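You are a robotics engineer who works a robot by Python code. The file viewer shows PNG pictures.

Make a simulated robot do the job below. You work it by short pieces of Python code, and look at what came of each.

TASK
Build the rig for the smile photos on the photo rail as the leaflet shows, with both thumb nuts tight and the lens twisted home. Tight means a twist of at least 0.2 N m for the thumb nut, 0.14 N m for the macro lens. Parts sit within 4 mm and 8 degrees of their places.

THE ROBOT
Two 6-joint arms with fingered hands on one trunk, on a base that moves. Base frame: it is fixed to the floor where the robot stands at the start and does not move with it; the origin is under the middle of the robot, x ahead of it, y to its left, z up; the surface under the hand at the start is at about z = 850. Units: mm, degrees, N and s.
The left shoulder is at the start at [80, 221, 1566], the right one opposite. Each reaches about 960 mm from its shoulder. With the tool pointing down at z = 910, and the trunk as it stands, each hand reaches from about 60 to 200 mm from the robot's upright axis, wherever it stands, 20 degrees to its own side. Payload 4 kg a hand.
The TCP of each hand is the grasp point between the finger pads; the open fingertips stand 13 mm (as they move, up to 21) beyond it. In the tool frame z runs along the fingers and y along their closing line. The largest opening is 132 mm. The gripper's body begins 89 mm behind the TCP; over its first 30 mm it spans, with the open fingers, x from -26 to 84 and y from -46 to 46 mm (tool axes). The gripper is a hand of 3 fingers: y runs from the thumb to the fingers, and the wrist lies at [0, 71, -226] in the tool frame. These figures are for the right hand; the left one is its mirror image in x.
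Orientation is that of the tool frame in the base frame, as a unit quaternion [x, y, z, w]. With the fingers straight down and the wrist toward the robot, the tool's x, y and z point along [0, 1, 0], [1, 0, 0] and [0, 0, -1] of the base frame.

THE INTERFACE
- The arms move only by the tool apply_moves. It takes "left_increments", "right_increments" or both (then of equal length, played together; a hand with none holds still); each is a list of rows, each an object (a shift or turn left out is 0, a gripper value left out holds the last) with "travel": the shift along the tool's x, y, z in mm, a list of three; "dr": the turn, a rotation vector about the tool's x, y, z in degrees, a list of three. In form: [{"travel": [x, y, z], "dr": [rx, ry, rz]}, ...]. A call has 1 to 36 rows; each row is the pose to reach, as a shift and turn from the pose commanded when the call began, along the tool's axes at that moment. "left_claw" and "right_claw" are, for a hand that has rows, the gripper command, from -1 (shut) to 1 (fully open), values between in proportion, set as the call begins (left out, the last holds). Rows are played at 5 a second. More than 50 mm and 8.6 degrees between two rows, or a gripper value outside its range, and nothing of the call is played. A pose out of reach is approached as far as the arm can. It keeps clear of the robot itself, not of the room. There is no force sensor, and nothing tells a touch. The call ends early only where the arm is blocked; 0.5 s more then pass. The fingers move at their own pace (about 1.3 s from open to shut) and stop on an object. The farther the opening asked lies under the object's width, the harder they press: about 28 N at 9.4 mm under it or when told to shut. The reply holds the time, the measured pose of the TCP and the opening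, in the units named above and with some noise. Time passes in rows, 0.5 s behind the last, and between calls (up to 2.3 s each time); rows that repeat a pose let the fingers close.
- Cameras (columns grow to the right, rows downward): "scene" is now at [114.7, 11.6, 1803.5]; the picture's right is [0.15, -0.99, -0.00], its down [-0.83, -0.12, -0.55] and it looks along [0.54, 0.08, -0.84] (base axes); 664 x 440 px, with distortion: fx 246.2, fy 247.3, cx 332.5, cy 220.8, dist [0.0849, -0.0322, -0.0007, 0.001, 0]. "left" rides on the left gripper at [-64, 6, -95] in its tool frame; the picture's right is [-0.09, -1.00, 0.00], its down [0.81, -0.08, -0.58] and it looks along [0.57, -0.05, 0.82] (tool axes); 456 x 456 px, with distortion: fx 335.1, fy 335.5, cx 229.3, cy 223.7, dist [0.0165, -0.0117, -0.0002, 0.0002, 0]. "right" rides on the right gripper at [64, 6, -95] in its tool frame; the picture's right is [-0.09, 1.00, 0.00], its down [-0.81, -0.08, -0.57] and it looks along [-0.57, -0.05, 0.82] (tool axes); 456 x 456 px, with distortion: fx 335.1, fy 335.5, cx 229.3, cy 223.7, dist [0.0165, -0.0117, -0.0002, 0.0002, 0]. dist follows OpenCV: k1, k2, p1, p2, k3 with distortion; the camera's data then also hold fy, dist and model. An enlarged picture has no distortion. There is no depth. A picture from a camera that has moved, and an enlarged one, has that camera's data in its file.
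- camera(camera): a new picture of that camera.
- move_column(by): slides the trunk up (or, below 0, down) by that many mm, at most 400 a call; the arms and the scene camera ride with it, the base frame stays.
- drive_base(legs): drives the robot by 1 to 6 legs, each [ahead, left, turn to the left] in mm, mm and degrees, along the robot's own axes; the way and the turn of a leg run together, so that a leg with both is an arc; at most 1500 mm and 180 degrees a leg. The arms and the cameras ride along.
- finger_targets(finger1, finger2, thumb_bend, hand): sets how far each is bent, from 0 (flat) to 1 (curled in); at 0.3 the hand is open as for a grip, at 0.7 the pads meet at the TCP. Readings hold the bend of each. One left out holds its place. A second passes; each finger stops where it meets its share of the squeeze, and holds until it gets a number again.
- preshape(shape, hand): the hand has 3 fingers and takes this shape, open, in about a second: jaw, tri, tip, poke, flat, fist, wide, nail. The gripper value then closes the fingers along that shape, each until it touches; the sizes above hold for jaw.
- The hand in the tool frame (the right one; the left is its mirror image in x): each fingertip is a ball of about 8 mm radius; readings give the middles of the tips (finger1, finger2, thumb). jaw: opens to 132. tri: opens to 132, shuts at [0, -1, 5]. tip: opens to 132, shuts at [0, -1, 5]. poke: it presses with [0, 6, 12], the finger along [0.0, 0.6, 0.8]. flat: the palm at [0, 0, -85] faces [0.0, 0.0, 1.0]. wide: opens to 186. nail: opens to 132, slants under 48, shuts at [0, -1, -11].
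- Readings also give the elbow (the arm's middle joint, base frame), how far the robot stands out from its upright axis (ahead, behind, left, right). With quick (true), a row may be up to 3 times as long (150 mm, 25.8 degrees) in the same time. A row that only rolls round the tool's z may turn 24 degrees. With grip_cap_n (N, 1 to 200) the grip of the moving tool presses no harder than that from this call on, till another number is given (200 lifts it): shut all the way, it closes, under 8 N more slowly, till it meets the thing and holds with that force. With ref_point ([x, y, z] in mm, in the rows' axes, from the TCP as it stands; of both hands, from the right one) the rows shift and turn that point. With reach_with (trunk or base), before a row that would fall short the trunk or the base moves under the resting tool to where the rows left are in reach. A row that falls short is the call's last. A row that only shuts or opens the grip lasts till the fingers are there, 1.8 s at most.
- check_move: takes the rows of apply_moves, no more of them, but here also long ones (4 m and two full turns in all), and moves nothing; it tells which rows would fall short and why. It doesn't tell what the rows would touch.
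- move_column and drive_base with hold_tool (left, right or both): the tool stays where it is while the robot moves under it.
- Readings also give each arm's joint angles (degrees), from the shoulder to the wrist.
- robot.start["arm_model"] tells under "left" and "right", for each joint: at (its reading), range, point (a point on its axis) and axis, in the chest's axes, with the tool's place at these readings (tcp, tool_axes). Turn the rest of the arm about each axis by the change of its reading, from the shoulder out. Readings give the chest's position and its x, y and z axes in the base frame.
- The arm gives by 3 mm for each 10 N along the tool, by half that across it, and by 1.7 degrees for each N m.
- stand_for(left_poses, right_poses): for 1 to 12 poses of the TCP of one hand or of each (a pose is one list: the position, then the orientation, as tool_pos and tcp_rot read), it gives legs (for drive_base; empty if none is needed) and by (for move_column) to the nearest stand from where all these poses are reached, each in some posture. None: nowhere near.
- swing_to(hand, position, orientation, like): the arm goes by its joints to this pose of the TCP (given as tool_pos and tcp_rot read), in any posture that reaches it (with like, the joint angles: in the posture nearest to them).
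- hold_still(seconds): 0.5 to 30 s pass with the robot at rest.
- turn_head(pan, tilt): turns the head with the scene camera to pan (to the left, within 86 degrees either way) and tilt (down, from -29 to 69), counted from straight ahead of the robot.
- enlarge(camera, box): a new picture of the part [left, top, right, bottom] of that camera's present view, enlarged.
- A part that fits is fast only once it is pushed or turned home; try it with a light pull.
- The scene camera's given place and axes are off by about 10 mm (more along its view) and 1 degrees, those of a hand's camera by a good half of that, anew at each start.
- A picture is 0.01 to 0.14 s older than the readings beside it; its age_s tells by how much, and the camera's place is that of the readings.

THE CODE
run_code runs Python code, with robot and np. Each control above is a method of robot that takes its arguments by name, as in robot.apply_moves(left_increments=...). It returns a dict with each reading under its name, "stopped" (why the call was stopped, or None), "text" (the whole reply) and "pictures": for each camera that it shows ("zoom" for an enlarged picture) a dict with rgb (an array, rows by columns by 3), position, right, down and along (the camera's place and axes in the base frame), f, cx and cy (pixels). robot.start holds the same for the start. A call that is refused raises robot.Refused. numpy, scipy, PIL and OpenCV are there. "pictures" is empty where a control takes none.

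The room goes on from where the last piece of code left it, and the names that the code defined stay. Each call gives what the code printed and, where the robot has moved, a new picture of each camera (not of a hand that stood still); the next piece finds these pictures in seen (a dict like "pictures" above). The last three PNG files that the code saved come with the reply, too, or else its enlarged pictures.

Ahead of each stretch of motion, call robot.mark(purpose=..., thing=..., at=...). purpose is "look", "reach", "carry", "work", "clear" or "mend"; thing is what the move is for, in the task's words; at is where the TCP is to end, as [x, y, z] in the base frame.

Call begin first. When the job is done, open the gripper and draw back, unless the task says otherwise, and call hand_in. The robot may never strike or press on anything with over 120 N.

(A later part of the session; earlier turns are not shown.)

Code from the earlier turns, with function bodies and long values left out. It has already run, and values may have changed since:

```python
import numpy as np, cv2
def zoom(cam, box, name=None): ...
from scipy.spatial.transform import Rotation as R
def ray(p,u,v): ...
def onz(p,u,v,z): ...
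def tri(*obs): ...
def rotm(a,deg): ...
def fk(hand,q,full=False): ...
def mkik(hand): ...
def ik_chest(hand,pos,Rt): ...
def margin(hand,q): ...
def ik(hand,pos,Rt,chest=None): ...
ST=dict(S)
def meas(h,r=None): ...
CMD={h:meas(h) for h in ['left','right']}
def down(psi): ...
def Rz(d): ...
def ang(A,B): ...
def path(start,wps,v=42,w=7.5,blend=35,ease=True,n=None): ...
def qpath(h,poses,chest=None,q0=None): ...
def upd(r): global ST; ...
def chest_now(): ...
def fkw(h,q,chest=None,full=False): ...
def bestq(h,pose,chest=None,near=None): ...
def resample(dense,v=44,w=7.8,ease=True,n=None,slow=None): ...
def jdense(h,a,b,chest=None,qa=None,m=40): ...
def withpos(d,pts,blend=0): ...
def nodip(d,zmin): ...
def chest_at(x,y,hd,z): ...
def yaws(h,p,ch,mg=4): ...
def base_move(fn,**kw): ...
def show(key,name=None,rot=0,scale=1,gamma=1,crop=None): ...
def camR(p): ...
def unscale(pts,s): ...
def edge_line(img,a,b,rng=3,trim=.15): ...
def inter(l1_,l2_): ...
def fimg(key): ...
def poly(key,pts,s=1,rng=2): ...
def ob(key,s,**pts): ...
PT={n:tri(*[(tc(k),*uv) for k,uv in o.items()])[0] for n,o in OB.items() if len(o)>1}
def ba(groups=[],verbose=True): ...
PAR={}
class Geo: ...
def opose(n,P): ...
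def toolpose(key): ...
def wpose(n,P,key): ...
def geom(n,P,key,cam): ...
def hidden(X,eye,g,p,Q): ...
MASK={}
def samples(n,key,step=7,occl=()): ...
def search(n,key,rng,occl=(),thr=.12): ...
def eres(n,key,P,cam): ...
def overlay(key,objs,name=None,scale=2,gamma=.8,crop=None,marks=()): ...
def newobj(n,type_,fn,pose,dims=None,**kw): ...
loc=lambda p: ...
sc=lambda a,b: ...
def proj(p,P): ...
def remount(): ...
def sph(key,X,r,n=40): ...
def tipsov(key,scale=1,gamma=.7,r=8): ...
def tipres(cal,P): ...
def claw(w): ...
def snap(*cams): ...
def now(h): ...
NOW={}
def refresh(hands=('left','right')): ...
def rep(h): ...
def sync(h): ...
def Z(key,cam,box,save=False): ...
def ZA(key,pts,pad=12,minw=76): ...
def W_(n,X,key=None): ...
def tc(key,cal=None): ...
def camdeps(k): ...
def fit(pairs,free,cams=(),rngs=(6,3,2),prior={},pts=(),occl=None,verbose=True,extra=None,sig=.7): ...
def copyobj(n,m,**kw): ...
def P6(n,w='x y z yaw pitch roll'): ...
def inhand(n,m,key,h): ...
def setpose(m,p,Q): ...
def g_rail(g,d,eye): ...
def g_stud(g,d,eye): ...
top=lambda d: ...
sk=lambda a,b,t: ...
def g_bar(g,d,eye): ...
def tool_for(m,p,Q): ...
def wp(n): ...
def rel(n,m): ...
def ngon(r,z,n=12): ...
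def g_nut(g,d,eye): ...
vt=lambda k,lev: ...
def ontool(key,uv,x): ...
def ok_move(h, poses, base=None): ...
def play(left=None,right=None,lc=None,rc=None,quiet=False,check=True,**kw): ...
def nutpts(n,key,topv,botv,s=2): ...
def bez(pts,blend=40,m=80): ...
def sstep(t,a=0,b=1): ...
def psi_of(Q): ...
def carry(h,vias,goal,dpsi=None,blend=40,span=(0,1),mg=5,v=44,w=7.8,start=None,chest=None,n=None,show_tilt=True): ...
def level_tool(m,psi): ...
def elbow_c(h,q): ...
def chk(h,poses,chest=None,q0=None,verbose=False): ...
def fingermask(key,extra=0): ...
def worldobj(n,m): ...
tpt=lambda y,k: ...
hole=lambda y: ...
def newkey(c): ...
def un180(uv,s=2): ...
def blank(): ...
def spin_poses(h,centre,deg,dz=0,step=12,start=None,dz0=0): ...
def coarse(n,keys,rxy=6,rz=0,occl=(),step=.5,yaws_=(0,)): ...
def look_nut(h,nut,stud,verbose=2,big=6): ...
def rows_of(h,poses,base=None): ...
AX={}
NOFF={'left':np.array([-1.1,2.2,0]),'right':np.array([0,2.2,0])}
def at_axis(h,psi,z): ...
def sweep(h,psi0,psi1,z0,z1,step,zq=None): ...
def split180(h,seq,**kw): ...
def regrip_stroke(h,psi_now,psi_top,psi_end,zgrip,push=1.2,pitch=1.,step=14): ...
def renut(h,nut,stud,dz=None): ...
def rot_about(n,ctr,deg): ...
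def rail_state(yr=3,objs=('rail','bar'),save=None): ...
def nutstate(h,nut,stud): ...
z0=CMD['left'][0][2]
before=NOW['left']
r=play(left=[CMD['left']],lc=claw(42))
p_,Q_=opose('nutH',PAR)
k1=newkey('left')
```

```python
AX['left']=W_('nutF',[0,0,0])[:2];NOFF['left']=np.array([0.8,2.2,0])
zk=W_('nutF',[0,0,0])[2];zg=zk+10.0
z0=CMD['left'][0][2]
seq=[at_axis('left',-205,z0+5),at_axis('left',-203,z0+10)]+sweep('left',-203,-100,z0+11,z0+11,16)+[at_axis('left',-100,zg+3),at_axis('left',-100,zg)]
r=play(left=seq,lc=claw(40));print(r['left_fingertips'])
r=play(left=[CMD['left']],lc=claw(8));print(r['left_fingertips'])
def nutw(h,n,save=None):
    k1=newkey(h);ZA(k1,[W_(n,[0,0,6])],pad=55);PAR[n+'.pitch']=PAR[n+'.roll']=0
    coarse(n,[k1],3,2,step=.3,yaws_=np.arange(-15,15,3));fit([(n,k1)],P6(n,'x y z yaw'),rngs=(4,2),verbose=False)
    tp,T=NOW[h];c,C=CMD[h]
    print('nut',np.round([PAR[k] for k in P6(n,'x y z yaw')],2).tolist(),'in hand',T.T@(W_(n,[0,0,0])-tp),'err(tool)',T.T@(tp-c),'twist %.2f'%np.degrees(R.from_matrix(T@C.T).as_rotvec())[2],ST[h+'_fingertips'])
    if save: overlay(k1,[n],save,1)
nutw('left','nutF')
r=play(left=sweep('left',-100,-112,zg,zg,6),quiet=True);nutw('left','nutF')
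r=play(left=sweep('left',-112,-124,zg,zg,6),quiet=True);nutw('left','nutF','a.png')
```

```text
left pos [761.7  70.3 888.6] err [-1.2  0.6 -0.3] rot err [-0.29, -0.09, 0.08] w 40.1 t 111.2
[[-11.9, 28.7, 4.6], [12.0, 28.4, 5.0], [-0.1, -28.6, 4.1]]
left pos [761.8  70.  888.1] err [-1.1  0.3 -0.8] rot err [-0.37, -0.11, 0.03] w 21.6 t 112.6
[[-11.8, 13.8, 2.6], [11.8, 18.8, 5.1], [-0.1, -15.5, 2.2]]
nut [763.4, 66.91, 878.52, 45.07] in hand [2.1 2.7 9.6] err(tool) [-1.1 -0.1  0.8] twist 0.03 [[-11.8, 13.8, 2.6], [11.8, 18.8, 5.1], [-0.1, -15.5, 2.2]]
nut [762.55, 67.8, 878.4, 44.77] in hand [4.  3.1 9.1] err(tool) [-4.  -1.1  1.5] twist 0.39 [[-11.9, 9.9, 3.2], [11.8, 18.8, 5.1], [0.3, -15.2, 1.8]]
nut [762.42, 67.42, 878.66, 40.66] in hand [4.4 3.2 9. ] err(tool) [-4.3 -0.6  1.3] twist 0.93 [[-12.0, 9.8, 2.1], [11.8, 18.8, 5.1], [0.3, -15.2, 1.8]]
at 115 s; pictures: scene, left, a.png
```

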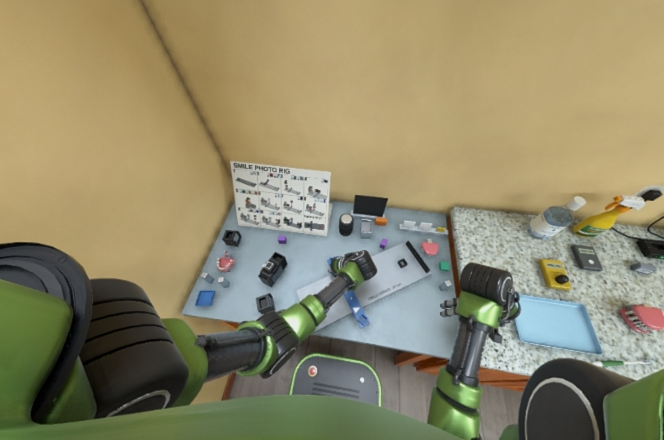

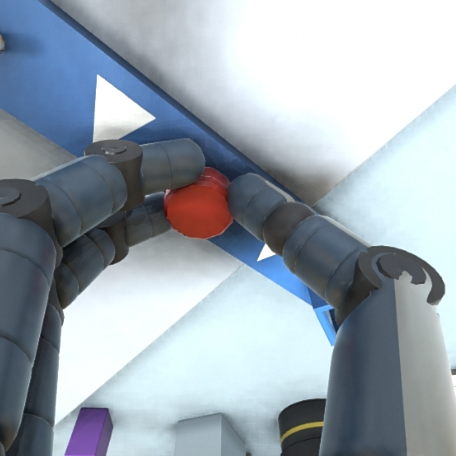

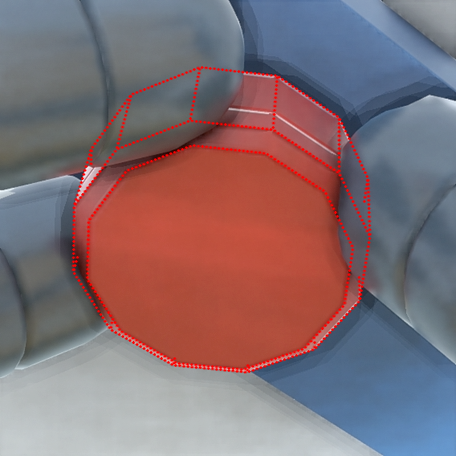

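```python
rail_state(2);sync('right')
ms=W_('rail',[PAR['rail:mx'],0,0]);Qm=down(PAR['rail.yaw'])
robot.mark(purpose='mend',thing='photo rail',at=[ms[0],ms[1],885])
pr_=carry('right',[(740,-230,1040),(ms[0],ms[1]-5,990)],(np.array([ms[0],ms[1],935]),Qm),dpsi=-142,span=(0,.88))
chk('right',pr_);print(np.array([p for p,_ in pr_])[::3])
r=play(right=pr_,rc=claw(44));print(r['right_fingertips'])
k='r22';Z(k,'right',[0,0,456,456]);fingermask(k);worldobj('rail','railL');coarse('railL',[k],6,3);fit([('railL',k)],P6('railL','x y z yaw'),rngs=(3,2,1.5));overlay(k,['railL'],'a.png')
```

```text
rail [725.57, 53.93, -67.64] score 0.89
max lean 36
right rows 25 min margin 5 at 12 max step 10 elbow 210 minJ4 55 end q [   6.    24.7    0.    54.6   31.3 -104.8   52.2]
[[ 574.1 -276.8 1094.5]
 [ 604.3 -268.3 1084.6]
 [ 642.4 -257.5 1072. ]
 [ 684.2 -245.8 1058.3]
 [ 727.1 -233.1 1043.3]
 [ 767.3 -217.9 1023.9]
 [ 805.3 -200.9 1000.2]
 [ 824.1 -191.1  972.6]
 [ 824.8 -187.4  935. ]]
right pos [ 823.4 -188.5  935.5] err [-1.5 -1.1  0.5] rot err [0.14, -0.04, -0.1] w 43.4 t 120.3
[[11.2, 30.9, 5.1], [-12.4, 29.6, 4.9], [0.5, -30.9, 4.9]]
railL.x=726.00(0.49)  railL.y=52.03(0.25)  railL.z=862.08(0.20)  railL.yaw=-67.48(0.12)
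railL/r22 n121 m0.18
at 120 s; pictures: scene, right, a.png
```

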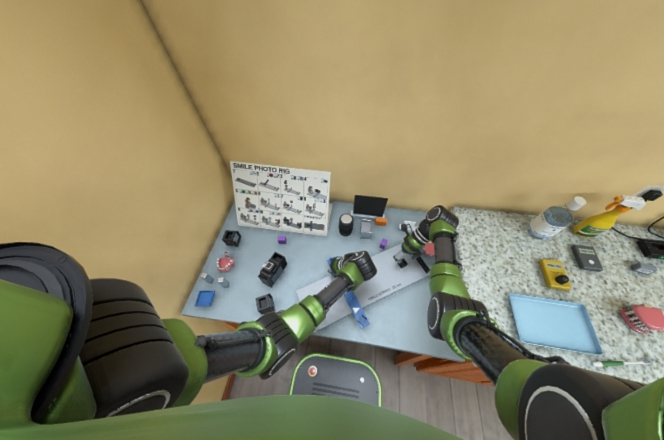

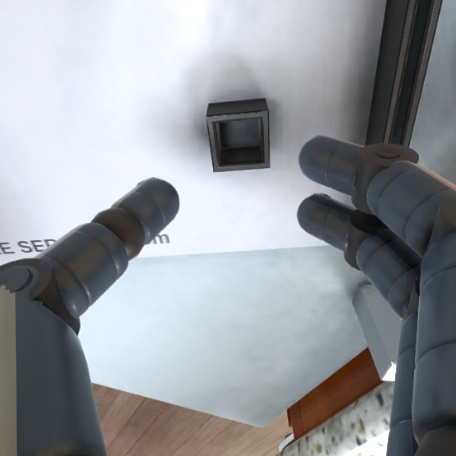

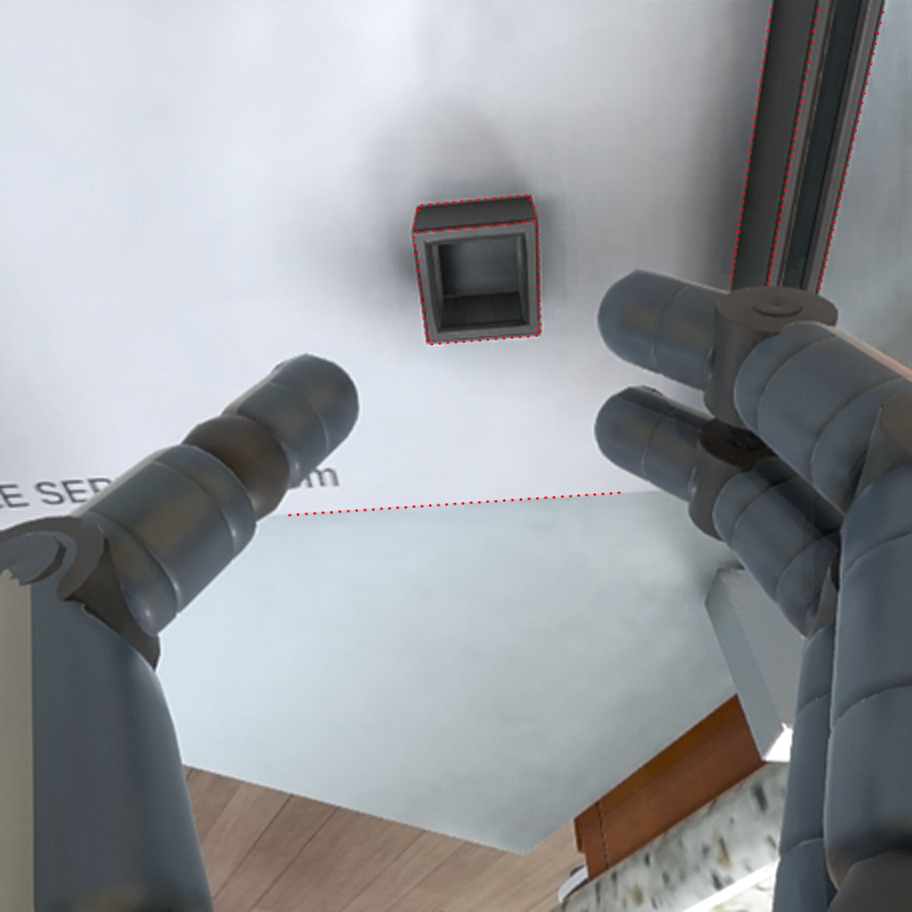

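```python
sync('right')
ms=W_('railL',[PAR['rail:mx'],0,0]);Qm=down(PAR['railL.yaw'])
pr_=path(CMD['right'],[(ms+[0,0,17],Qm)],v=22)
r=play(right=pr_,quiet=True)
r=play(right=[CMD['right']],rc=claw(14));print(r['right_fingertips'])
piv=np.r_[AX['left'],0]
def swing(deg,step=3):
    n=int(np.ceil(abs(deg)/step))+1;w_=np.ones(n);w_[0]=.4;w_[-1]=.5;u=np.cumsum(w_)/w_.sum()
    return {h:[(piv+Rz(deg*x)@(CMD[h][0]-piv),Rz(deg*x)@CMD[h][1]) for x in u] for h in('left','right')}
s_=swing(-40.2);chk('left',s_['left']);chk('right',s_['right'])
print(robot.check_move(left_increments=rows_of('left',s_['left']),right_increments=rows_of('right',s_['right']))['text'][:300])
s_=swing(-15);r=play(**s_);print(r['right_fingertips'],r['left_fingertips'])
rail_state(17,save='b.png');print(W_('stF',[0,0,0]))
```

```text
right pos [ 826.6 -187.7  878.6] err [ 0.6  1.3 -0.5] rot err [-0.31, 0.09, 0.17] w 26.7 t 124.5
[[12.2, 19.9, 4.7], [-13.0, 20.2, 5.6], [0.4, -19.8, 3.6]]
left rows 15 min margin 26 at 0 max step 3 elbow 247 minJ4 69 end q [ -36.3    1.9    0.    78.2  -39.3  -64.9 -104.8]
right rows 15 min margin 19 at 4 max step 7 elbow 230 minJ4 38 end q [ 15.3 -10.4   0.   89.2  39.8 -86.6  76.4]
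every row is in reach
left fingertips at the last pose, as now bent (base frame): [[752.0, 79.0, 885.0], [750.0, 53.0, 883.0], [778.0, 74.0, 886.0]]
right fingertips at the last pose, as now bent (base frame): [[652.0, -189.0, 875.0], [629.0, -182.0, 875.0], [653.0, -147.0, 877.0]]
left pos [757.   70.1 888.1] err [-7.4  0.7 -0.8] rot err [-0.18, 0.46, 0.08] w 19.4 t 126.2
right pos [ 765.  -198.3  880.7] err [ 7.5 -1.9  1.6] rot err [-0.57, -0.55, 0.55] w 25.9 t 126.2
[[12.2, 21.0, 5.2], [-11.3, 21.9, 5.0], [0.9, -18.2, 2.8]] [[-12.2, 12.9, 4.2], [11.9, 22.3, 4.8], [-0.1, -10.5, 0.8]]
rail [715.16, 57.23, -79.23] score 0.67
[755.2  63.4 862.9]
at 126 s; pictures: scene, right, left, b.png
```

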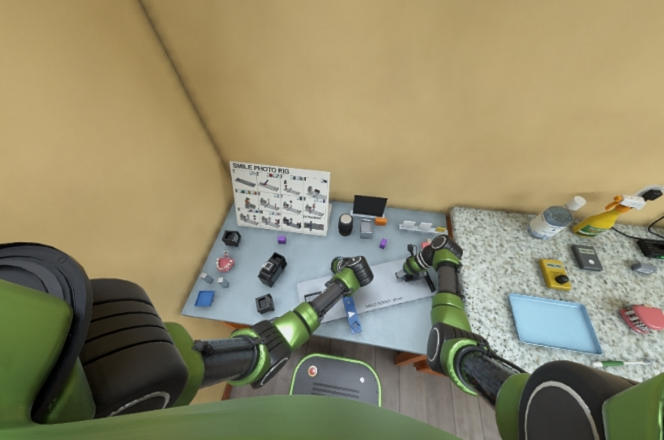

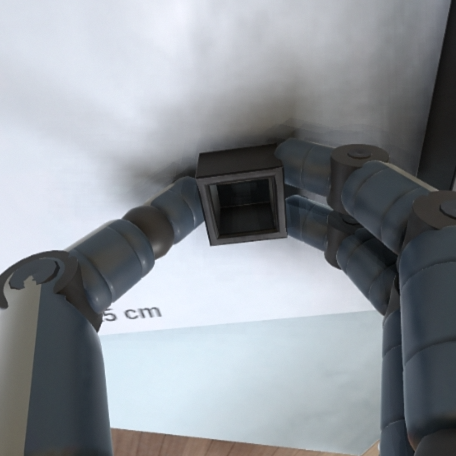

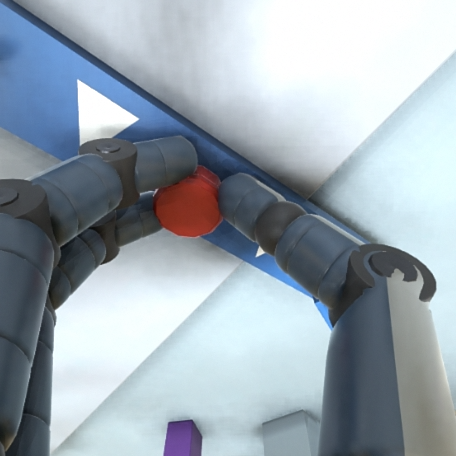

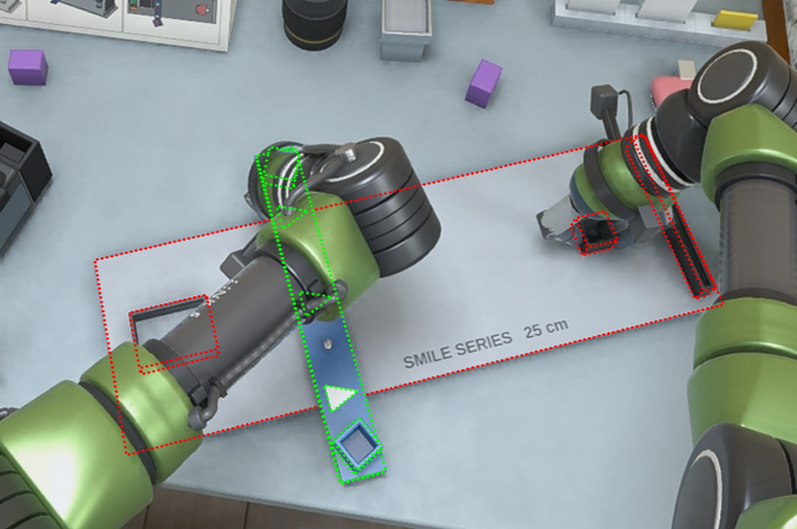

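```python
k=newkey('scene');Z(k,'scene',[280,225,450,345]);b=coarse('rail',[k],7,0,step=.7,yaws_=np.arange(-2,2.1,.25));print(b);fit([('rail',k),('bar',k)],P6('rail','x y yaw'),rngs=(3,2,1.5));overlay(k,['rail','bar'],'b.png',1.2)
print(W_('stF',[0,0,0]),W_('rail',[351,-85,0]),W_('rail',[351,85,0]),PT['pC'])
```

```text
(np.float64(0.8598449165175535), array([0., 0., 0.]), np.float64(0.0))
rail.x=715.07(0.08)  rail.y=56.94(0.08)  rail.yaw=-79.16(0.02)
rail/s_48 n230 m0.24 | bar/s_48 n163 m0.35
[755.1  63.2 862.9] [ 697.6 -303.8  862.9] [ 864.6 -271.8  862.9] [ 722.  -328.6  917.8]
at 126 s; pictures: b.png
```

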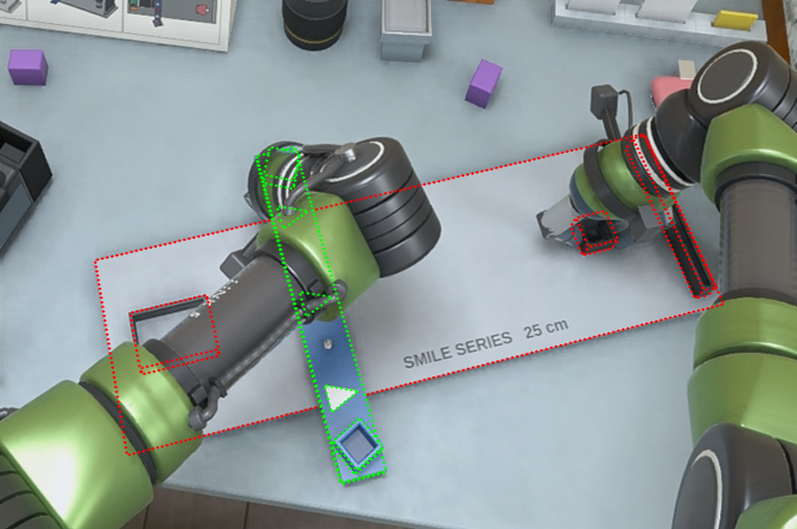

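```python
k='r23';Z(k,'right',[0,0,456,456]);MASK[k]=[];worldobj('rail','railL');PAR['railL.z']=862.1
mk=lambda a,b,t=1:(lambda d:np.array([d('mx')+a*d('mW')/2,b*d('mW')/2,t*d('mH')]))
PP=[('railL',k,mk(-1,1),(196,177)),('railL',k,mk(1,1),(283,167)),('railL',k,mk(1,-1),(287,238)),('railL',k,mk(-1,-1),(209,245))]
fit([('railL',k)],P6('railL','x y yaw'),pts=PP,prior={'railL.yaw':2},rngs=(3,2,1.5));overlay(k,['railL'],'a.png',1.5)
print(W_('railL',[1.4,40,0]),W_('railL',[351,-85,0]),W_('railL',[351,85,0]))
PAR['nutF.x']=755;PAR['nutF.y']=67;nutw('left','nutF')
```

```text
railL.x=714.65(0.47)  railL.y=56.00(0.09)  railL.yaw=-78.80(0.10)
railL/r23 n118 m0.34
[754.2  62.4 862.1] [ 699.5 -304.8  862.1] [ 866.2 -271.8  862.1]
nut [753.64, 64.24, 881.25, 25.17] in hand [2.2 6.4 6.9] err(tool) [-5.4  5.1  0.8] twist 0.08 [[-12.2, 12.9, 4.2], [11.9, 22.3, 4.8], [-0.1, -10.5, 0.8]]
at 126 s; pictures: a.png
```

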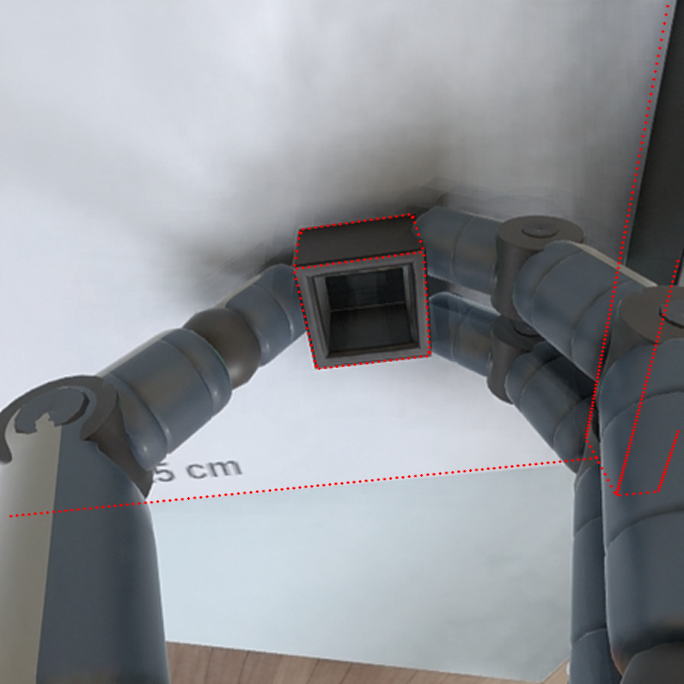

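```python
s_=swing(-29,2.5);n=len(s_['left'])
s_={h:[(p+np.array([4,3,0])*(i+1)/n,Q) for i,(p,Q) in enumerate(s_[h])] for h in s_}
r=play(**s_);print(r['right_fingertips'],r['left_fingertips'])
PAR['rail.x'],PAR['rail.y'],PAR['rail.yaw']=714.7,57,-78.8
rot_about('rail',W_('stF',[0,0,0]),-27);PAR['rail.x']+=3;PAR['rail.y']+=3
rail_state(5,save='b.png');print(W_('stF',[0,0,0]))
```

```text
left pos [762.8  70.9 888.8] err [-6.4 -0.7 -0.2] rot err [-0.4, 0.4, 0.76] w 19.9 t 130.0
right pos [ 634.1 -157.   880. ] err [-0.2  0.6  1. ] rot err [0.01, -0.14, 0.21] w 14.5 t 130.0
[[12.2, 13.7, 5.4], [-13.0, 14.9, 5.3], [-0.3, -16.4, 4.2]] [[-12.1, 17.5, 4.7], [12.2, 24.1, 6.1], [-0.1, -8.3, -0.4]]
rail [718.76, 71.71, -101.53] score 0.42
[758.2  62.3 862.9]
at 130 s; pictures: scene, right, left, b.png
```

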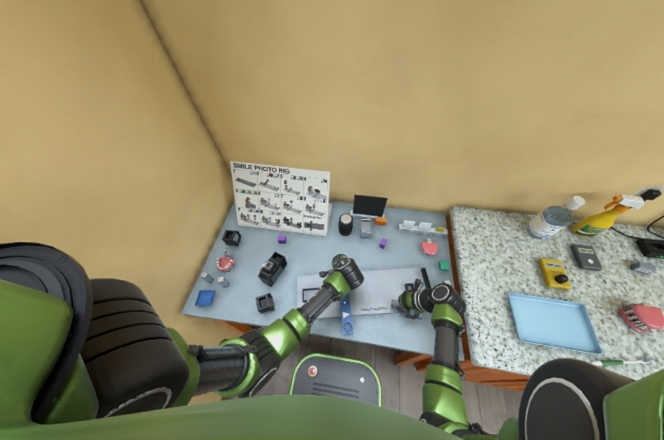

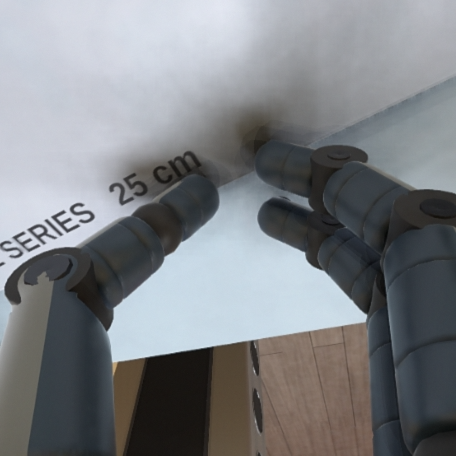

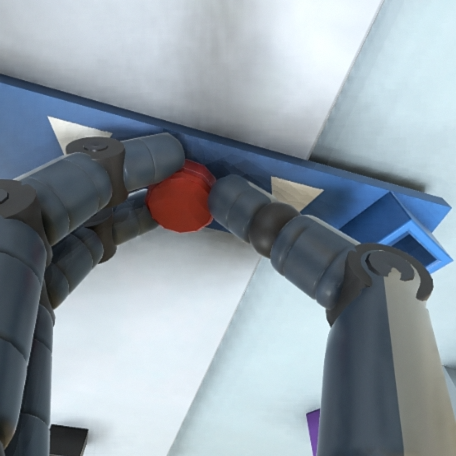

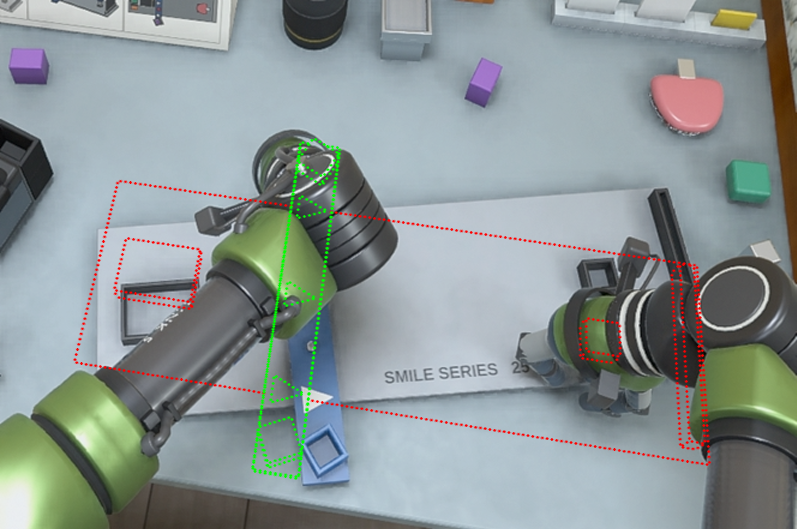

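```python
PAR['rail.x'],PAR['rail.y'],PAR['rail.yaw']=714.7,57,-78.8
rot_about('rail',W_('stF',[0,0,0]),-7);PAR['rail.x']+=3;PAR['rail.y']+=3
k=newkey('scene');Z(k,'scene',[280,225,450,345])
rk=lambda a,b:(lambda d:np.array([d('cx')+a*d('L')/2,b*d('W')/2,0]))
fit([('rail',k),('bar',k)],P6('rail','x y yaw'),pts=[('rail',k,rk(-1,1),unscale((98,230),1.2)),('rail',k,mk(-1,1),unscale((582,261),1.2)),('rail',k,mk(1,1),unscale((615,259),1.2)),('rail',k,sc(0,1),unscale((659,189),1.2))],rngs=(3,2,1.5));overlay(k,['rail','bar'],'b.png',1.2)
print(W_('stF',[0,0,0]))
sync('right')
Qm=down(PAR['rail.yaw']);beh=W_('rail',[PAR['rail:mx']-8+1.5,42,0]);print(beh)
pr_=path(CMD['right'],[(CMD['right'][0]+[0,0,32],CMD['right'][1]),(beh+[0,0,48],Qm),(beh+[0,0,16.5],Qm)],v=28,blend=14);chk('right',pr_);print(np.array([p for p,_ in pr_]))
```

```text
rail.x=712.59(0.08)  rail.y=65.92(0.08)  rail.yaw=-88.24(0.03)
rail/s_51 n232 m0.28 | bar/s_51 n143 m0.34
[753.1  65.8 862.9]
[ 762.4 -187.1  862.9]
right rows 9 min margin 18 at 6 max step 7 elbow 219 minJ4 63 end q [  9.7  12.5   0.   62.9  36.7 -92.3  63.9]
[[ 634.1 -157.   892.9]
 [ 641.4 -158.7  911. ]
 [ 665.5 -164.3  911.8]
 [ 690.5 -170.2  911.5]
 [ 715.5 -176.1  911.3]
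 [ 740.5 -181.9  911.1]
 [ 760.4 -186.6  905.6]
 [ 762.4 -187.1  888.4]
 [ 762.4 -187.1  879.4]]
at 130 s; pictures: b.png
```

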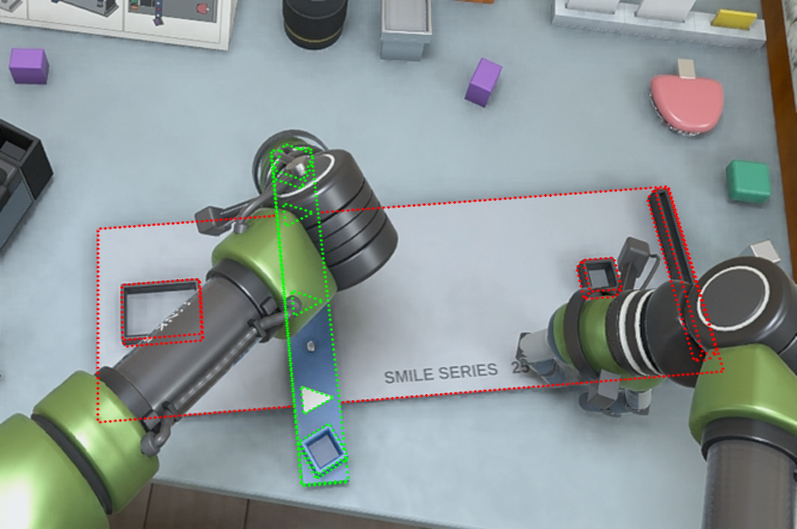

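```python
r=play(right=pr_,rc=claw(1));print(r['right_fingertips'])
piv=np.r_[W_('stF',[0,0,0])[:2],0];pl0=np.r_[AX['left']+[4,3],0]
n=10;w_=np.ones(n);w_[0]=.6;w_[-1]=.5;u=np.cumsum(w_)/w_.sum()
pr_=[(piv+Rz(-21.5*x)@(CMD['right'][0]-piv),Rz(-17.5*x)@CMD['right'][1]) for x in u]
pl_=[(pl0+Rz(a)@(CMD['left'][0]-pl0),Rz(a)@CMD['left'][1]) for x in u for a in [-max(0,21.5*x-4)]]
r=play(left=pl_,right=pr_);print(r['right_fingertips'],r['left_fingertips'])
rot_about('rail',W_('stF',[0,0,0]),-14)
rail_state(6,save='b.png');print(W_('stF',[0,0,0]))
```

```text
right pos [ 763.3 -187.6  879.3] err [ 0.9 -0.5 -0.2] rot err [-0.32, 0.09, -0.28] w 0.0 t 132.3
[[12.2, 1.2, 2.6], [-11.7, 0.0, 4.0], [0.1, -0.9, 0.2]]
left pos [760.   70.6 888.5] err [-9.5 -0.4 -0.4] rot err [-0.61, 1.38, 0.37] w 21.2 t 135.0
right pos [ 682.5 -175.5  883.1] err [13.4 -2.6  3.7] rot err [-0.56, -0.96, 0.16] w 0.0 t 135.0
[[12.2, 1.2, 2.6], [-12.1, -1.0, 3.0], [0.1, -0.9, 0.2]] [[-12.1, 22.3, 5.6], [11.2, 29.3, 6.4], [0.2, -3.3, -3.5]]
rail [706.11, 78.65, -102.59] score 0.67
[745.3  68.5 862.9]
at 135 s; pictures: scene, right, left, b.png
```

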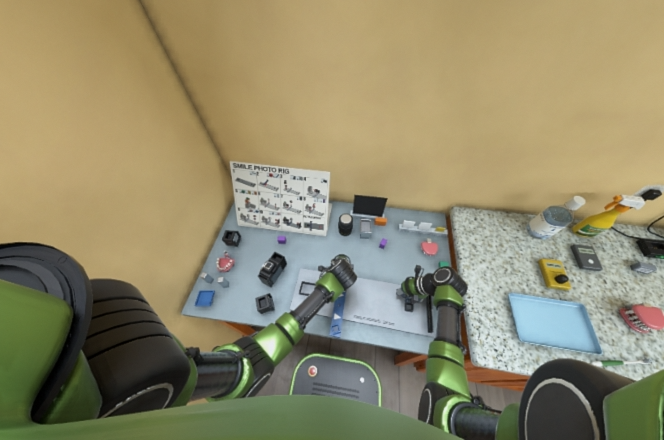

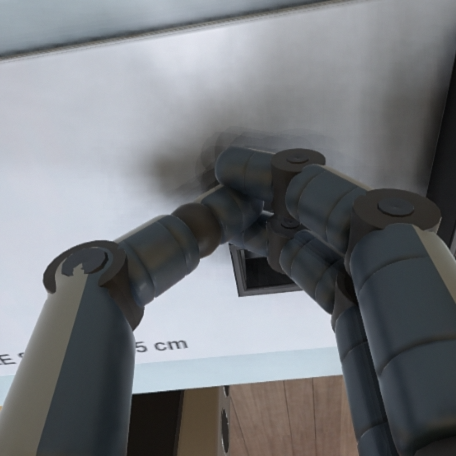

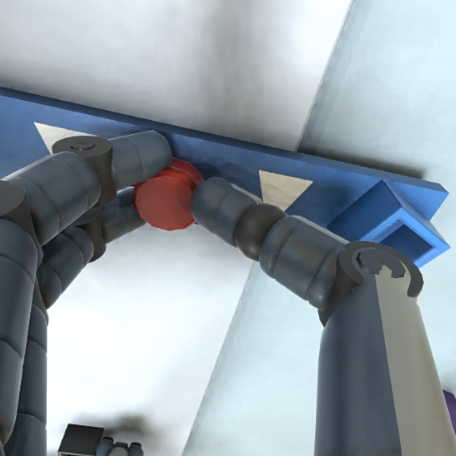

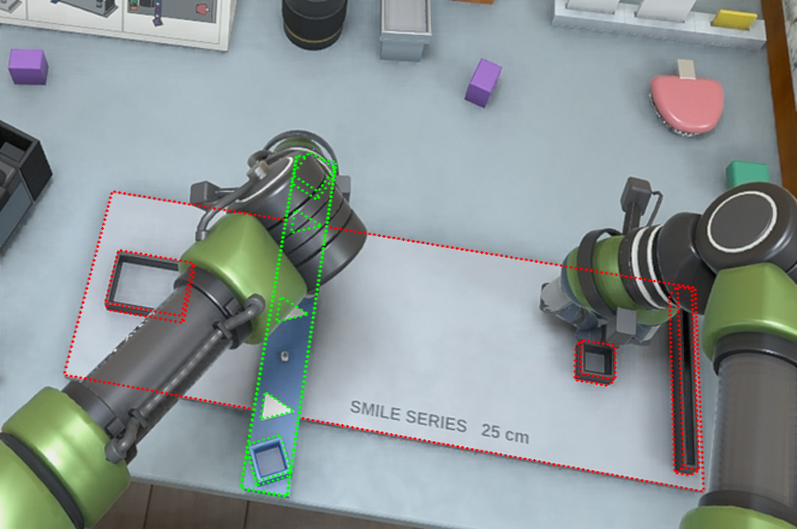

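```python
robot.mark(purpose='clear',thing='photo rail',at=[720,-170,960])
AX['left']=W_('stF',[0,0,0])[:2]+[0,-1.5];NOFF['left']=np.array([1.5,2.5,0])
tl=at_axis('left',psi_of(CMD['left'][1]),CMD['left'][0][2]);print(tl[0],CMD['left'][0])
pr0,Qr0=CMD['right'];out=Qr0[:,0]*22
pl_=[(CMD['left'][0]*.5+tl[0]*.5,tl[1]),tl];pr_=[(pr0+out*.5,Qr0),(pr0+out,Qr0)]
r=play(left=pl_,right=pr_);print(r['left_fingertips'])
pl_=[tl]+[(tl[0]+[0,0,z],tl[1]) for z in(8,22,40,52)];pr_=[(pr0+out+[0,0,z],Qr0) for z in(10,30,50,66,75)]
r=play(left=pl_,right=pr_,lc=claw(46),rc=claw(44));print(r['left_fingertips'])
k=rail_state(2,save='b.png')
PAR['nutF.x'],PAR['nutF.y']=W_('stF',[0,0,0])[:2]+[0,-1.5];PAR['nutF.z']=878.5;nutw('left','nutF','a.png')
Z('s24','scene',[338,200,402,243]);show('s24','c.png',0,1.6)
```

```text
[748.   68.2 888.9] [769.6  71.  888.9]
left pos [752.6  70.3 891.4] err [4.7 2.1 2.5] rot err [-0.37, -0.83, -0.03] w 19.5 t 137.1
right pos [ 692.  -177.8  878.3] err [ 1.7  1.1 -1.1] rot err [-0.43, 0.19, -0.04] w 0.0 t 137.1
[[-12.0, 14.3, 5.5], [11.4, 21.6, 6.6], [0.3, -9.5, -1.3]]
left pos [746.2  67.2 941.5] err [-1.8 -1.   0.6] rot err [-0.36, 0.01, 0.03] w 46.0 t 139.4
right pos [ 692.4 -176.6  954.4] err [ 2.2  2.2 -0. ] rot err [-0.35, 0.06, -0.06] w 43.9 t 139.4
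[[-12.8, 31.2, 5.4], [12.4, 31.0, 4.3], [-0.1, -31.4, 3.9]]
rail [705.76, 78.82, -102.55] score 0.90
nut [744.95, 67.9, 880.28, 27.47] in hand [-1.   1.3 61.2] err(tool) [ 1.2  1.6 -0.5] twist 0.03 [[-12.8, 31.2, 5.4], [12.4, 31.0, 4.3], [-0.1, -31.4, 3.9]]
at 139 s; pictures: scene, right, left, b.png, a.png, c.png
```

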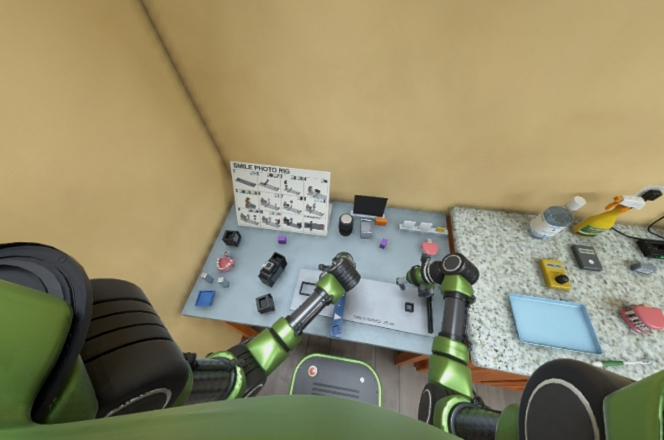

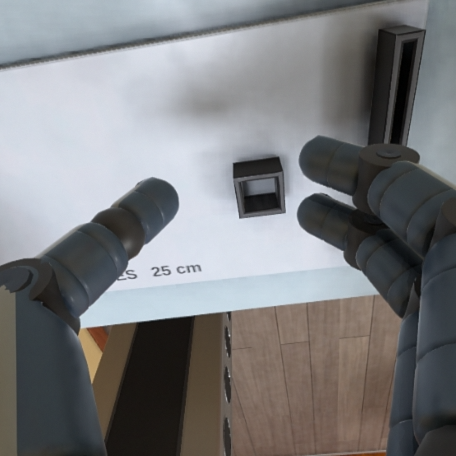

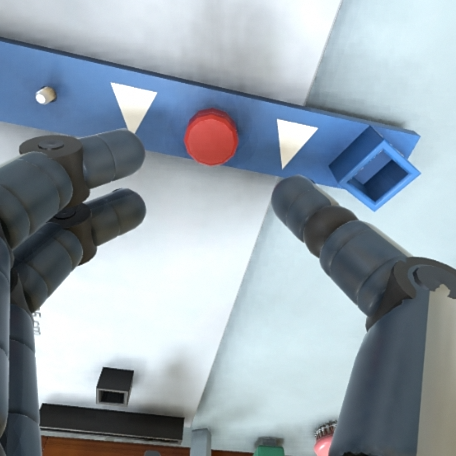

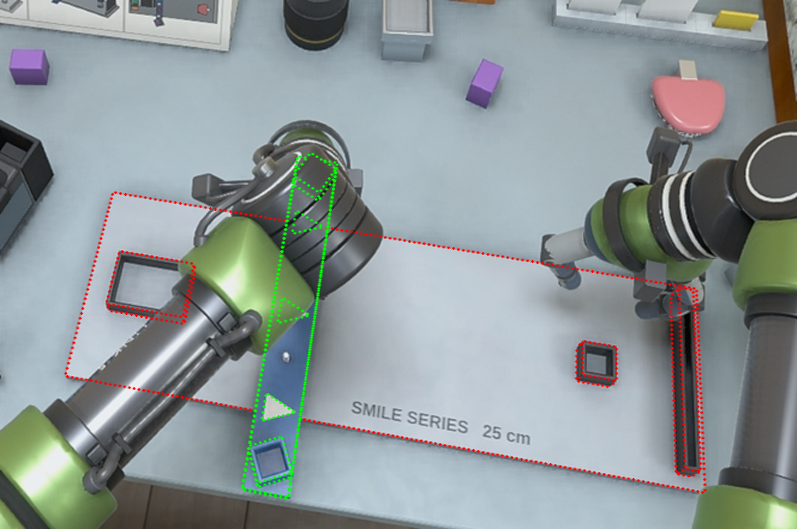

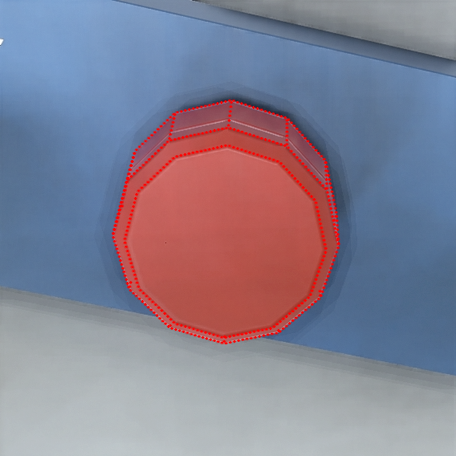

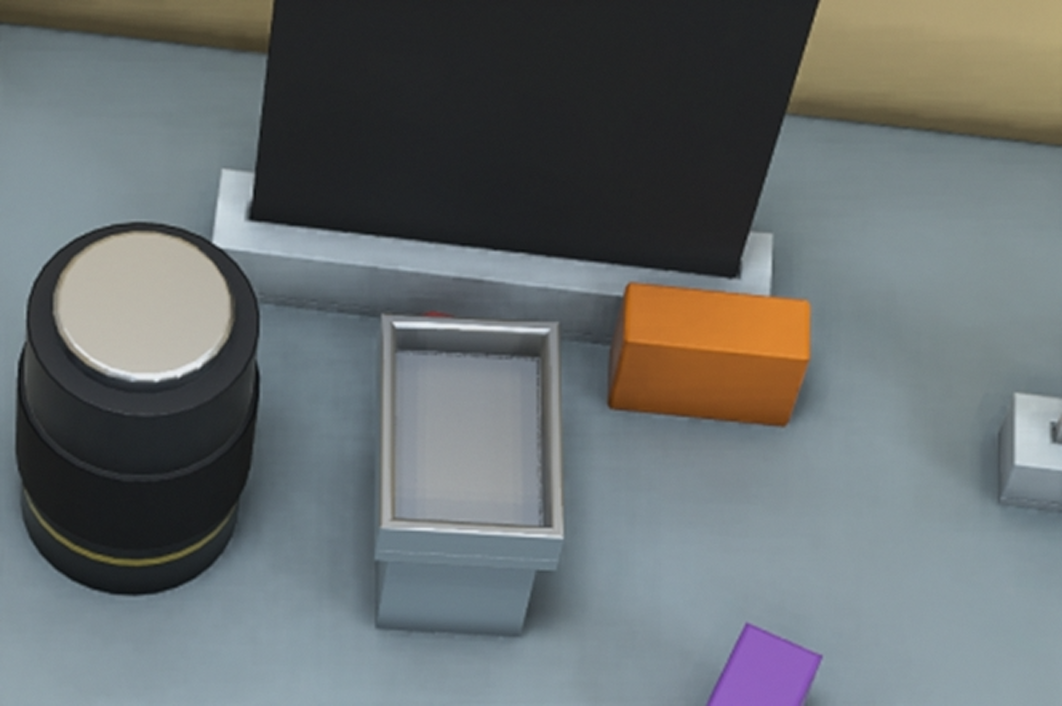

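```python
Z('r25','right',[0,0,456,456]);Z('r25b','right',[60,290,400,456]);show('r25b','a.png',0,2,.7)
c=tc('r25')
cp,cR=chest_now()
for uv in[(135,321),(192,316),(222,313),(105,455),(185,455),(226,455),(108,325),(72,455)]:
    o,d=ray(c,*uv);oc=cR.T@(o-cp);dc=cR.T@d
    print(uv,[ (oc+dc*(x-oc[0])/dc[0]+[0,0,cp[2]]).round() for x in(100,0,-100)])
Q=down(79)
print(robot.stand_for(right_poses=[[1035,-50,868]+list(R.from_matrix(Q).as_quat())])['text'])
print(robot.stand_for(right_poses=[[1200,-50,868]+list(R.from_matrix(Q).as_quat())])['text'])
```

```text
(135, 321) [array([100., -24., 726.]), array([  0.,  32., 641.]), array([-100.,   87.,  555.])]
(192, 316) [array([ 100., -113.,  730.]), array([  0., -80., 645.]), array([-100.,  -48.,  561.])]
(222, 313) [array([ 100., -158.,  731.]), array([   0., -137.,  647.]), array([-100., -116.,  562.])]
(105, 455) [array([100., -32., 904.]), array([  0.,  22., 865.]), array([-100.,   75.,  826.])]
(185, 455) [array([ 100., -121.,  910.]), array([  0., -91., 873.]), array([-100.,  -61.,  835.])]
(226, 455) [array([ 100., -165.,  913.]), array([   0., -146.,  876.]), array([-100., -127.,  840.])]
(108, 325) [array([100.,  19., 728.]), array([  0.,  86., 642.]), array([-100.,  152.,  557.])]
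(72, 455) [array([100.,   7., 902.]), array([  0.,  71., 862.]), array([-100.,  135.,  822.])]
legs: [[225.0, 150.0, 0.0]]
by: -200.0
legs: [[225.0, 225.0, 0.0], [0.0, 0.0, 15.0]]
by: -300.0
at 139 s; pictures: scene, a.png
```

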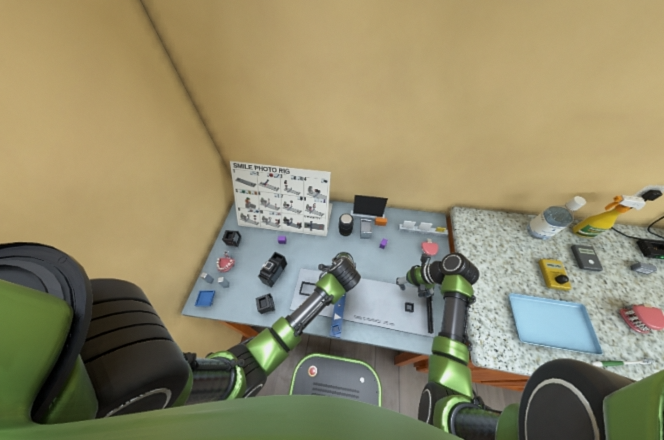

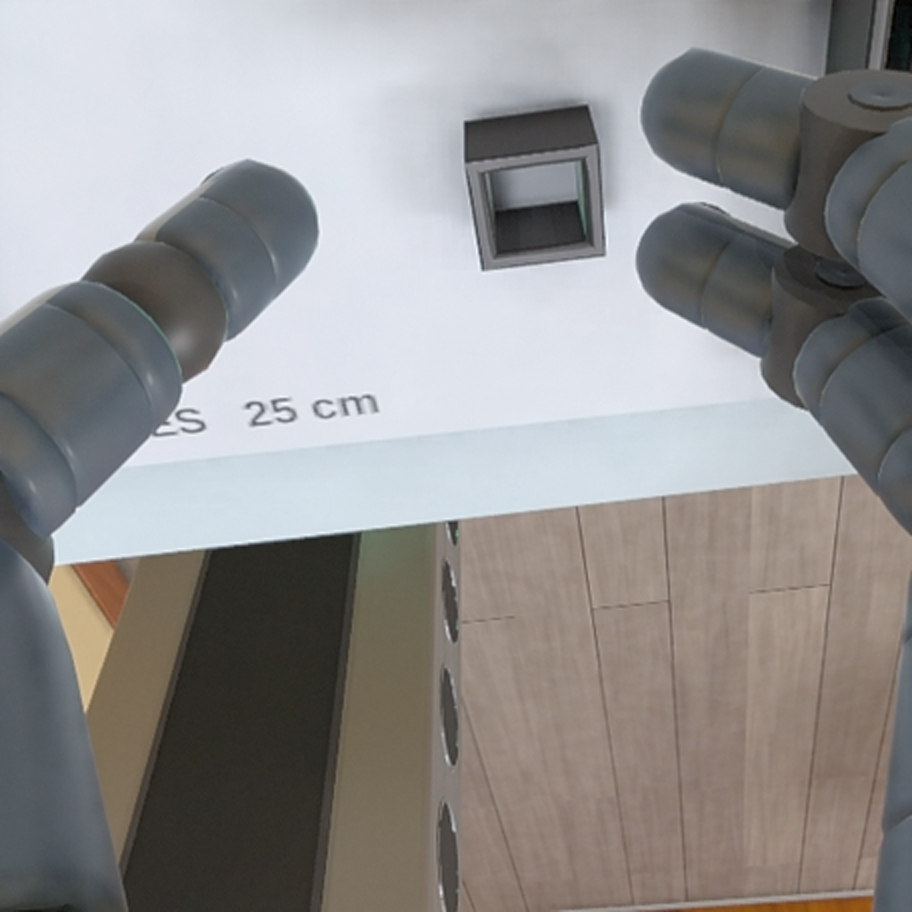

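```python
def T3(*o): 
    X,e=tri(*[(tc(k),*unscale(uv,s)) for k,s,uv in o]);return X.round(1),e
print('lens top',T3(('s1R',1,(153,104)),('s2R',1.6,(164,222)),('s24',1.6,(144,304))))
print('back TL',T3(('s1R',1,(200,14)),('s2R',1.6,(231,37))),'TR',T3(('s1R',1,(325,40)),('s2R',1.6,(485,64))))
print('riser FL',T3(('s1R',1,(214,124)),('s2R',1.6,(276,228))),'NR',T3(('s1R',1,(246,173)),('s2R',1.6,(361,332))))
c=tc('s24')
for n,uv,z in[('rFL',(382,314),900),('rFR',(558,322),900),('rNR',(563,535),900),('rNL',(376,527),900),('rbotL',(376,628),850.3),('rbotR',(523,635),850.3),('standTL',(213,246),875),('standBL',(262,301),850.3),('standB2',(610,344),850.3),('standTR',(772,235),875),('backBL',(251,219),875),('oBL',(609,407),850.3),('oBR',(787,425),850.3),('oTFL',(628,284),885),('oTFR',(809,300),885),('oTNL',(622,344),885),('nut',(436,312),866.5)]:
    print(n,onz(c,*unscale(uv,1.6),z))
```

```text
lens top (array([1008.1,   36.5,  950.2]), [0.6, 0.1, 0.6])
back TL (array([1084.7,   -3.4, 1016.4]), [0.3, 0.3]) TR (array([1055.2, -138.9, 1021.3]), [0.2, 0.2])
riser FL (array([1031.4,  -34.2,  905.5]), [0.8, 0.8]) NR (array([955.5, -73.6, 910.2]), [1.0, 1.0])
rFL [1035.4  -34.7  900. ]
rFR [1030.5  -83.2  900. ]
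rNR [962.1 -75.4 900. ]
rNL [967.  -25.6 900. ]
rbotL [963.6 -29.8 850.3]
rbotR [959.4 -70.4 850.3]
standTL [1077.7    7.3  875. ]
standBL [1074.4   -8.3  850.3]
standB2 [1054.6 -108.2  850.3]
standTR [1073.9 -154.5  875. ]
backBL [1086.7   -4.5  875. ]
oBL [1033.  -104.8  850.3]
oBR [1024.5 -155.1  850.3]
oTFL [1052.2 -108.   885. ]
oTFR [1044.3 -158.5  885. ]
oTNL [1032.  -103.5  885. ]
nut [1057.5  -55.9  866.5]
at 139 s; pictures: none, as the robot has not moved
```

```python
print('w34 DIP',ontool('l12',unscale((140,291),2),-21.5),ontool('l12',unscale((165,428),2),2.5),'thumb',ontool('l12',unscale((630,455),2),0),ontool('l12',unscale((848,548),2),-14))
print('w18 DIP',ontool('l14',unscale((203,294),2),-21.5),ontool('l14',unscale((222,427),2),2.5),'PIP',ontool('l14',unscale((0,390),2),-21.5),ontool('l14',unscale((108,530),2),2.5),'thumb',ontool('l14',unscale((575,452),2),0),ontool('l14',unscale((795,535),2),-14))
sync('left');sync('right')
pl_=path(CMD['left'],[((755,40,1050),down(174))])
pr_=carry('right',[(690,-200,1030)],(np.array([650,-270,1050.]),down(82)),dpsi=186,span=(.1,1));chk('left',pl_);chk('right',pr_)
ZA('s26',[NOW['right'][0]+[0,0,90]],pad=10);show('s26','a.png',0,1.5,.8)
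Z('l26','left',[200,250,456,456]);
```

```text
w34 DIP [-21.5  38.7 -13.3] [  2.5  39.6 -11.1] thumb [  0.  -35.1 -11.7] [-14.  -48.5 -46.5]
w18 DIP [-21.5  30.6 -12.4] [ 2.5 31.1 -9.6] PIP [-21.5  42.6 -40.4] [  2.5  38.7 -34.9] thumb [ -0.  -25.9 -12.1] [-14.  -43.1 -45. ]
max lean 34
left rows 5 min margin 34 at 4 max step 5 elbow 245 minJ4 96 end q [ -37.9   -0.1    0.   107.2  -26.6  -76.6 -138.4]
right rows 29 min margin 6 at 14 max step 9 elbow 215 minJ4 101 end q [   6.7   -8.6    0.   116.   -40.   -97.4 -108.2]
at 139 s; pictures: a.png
```

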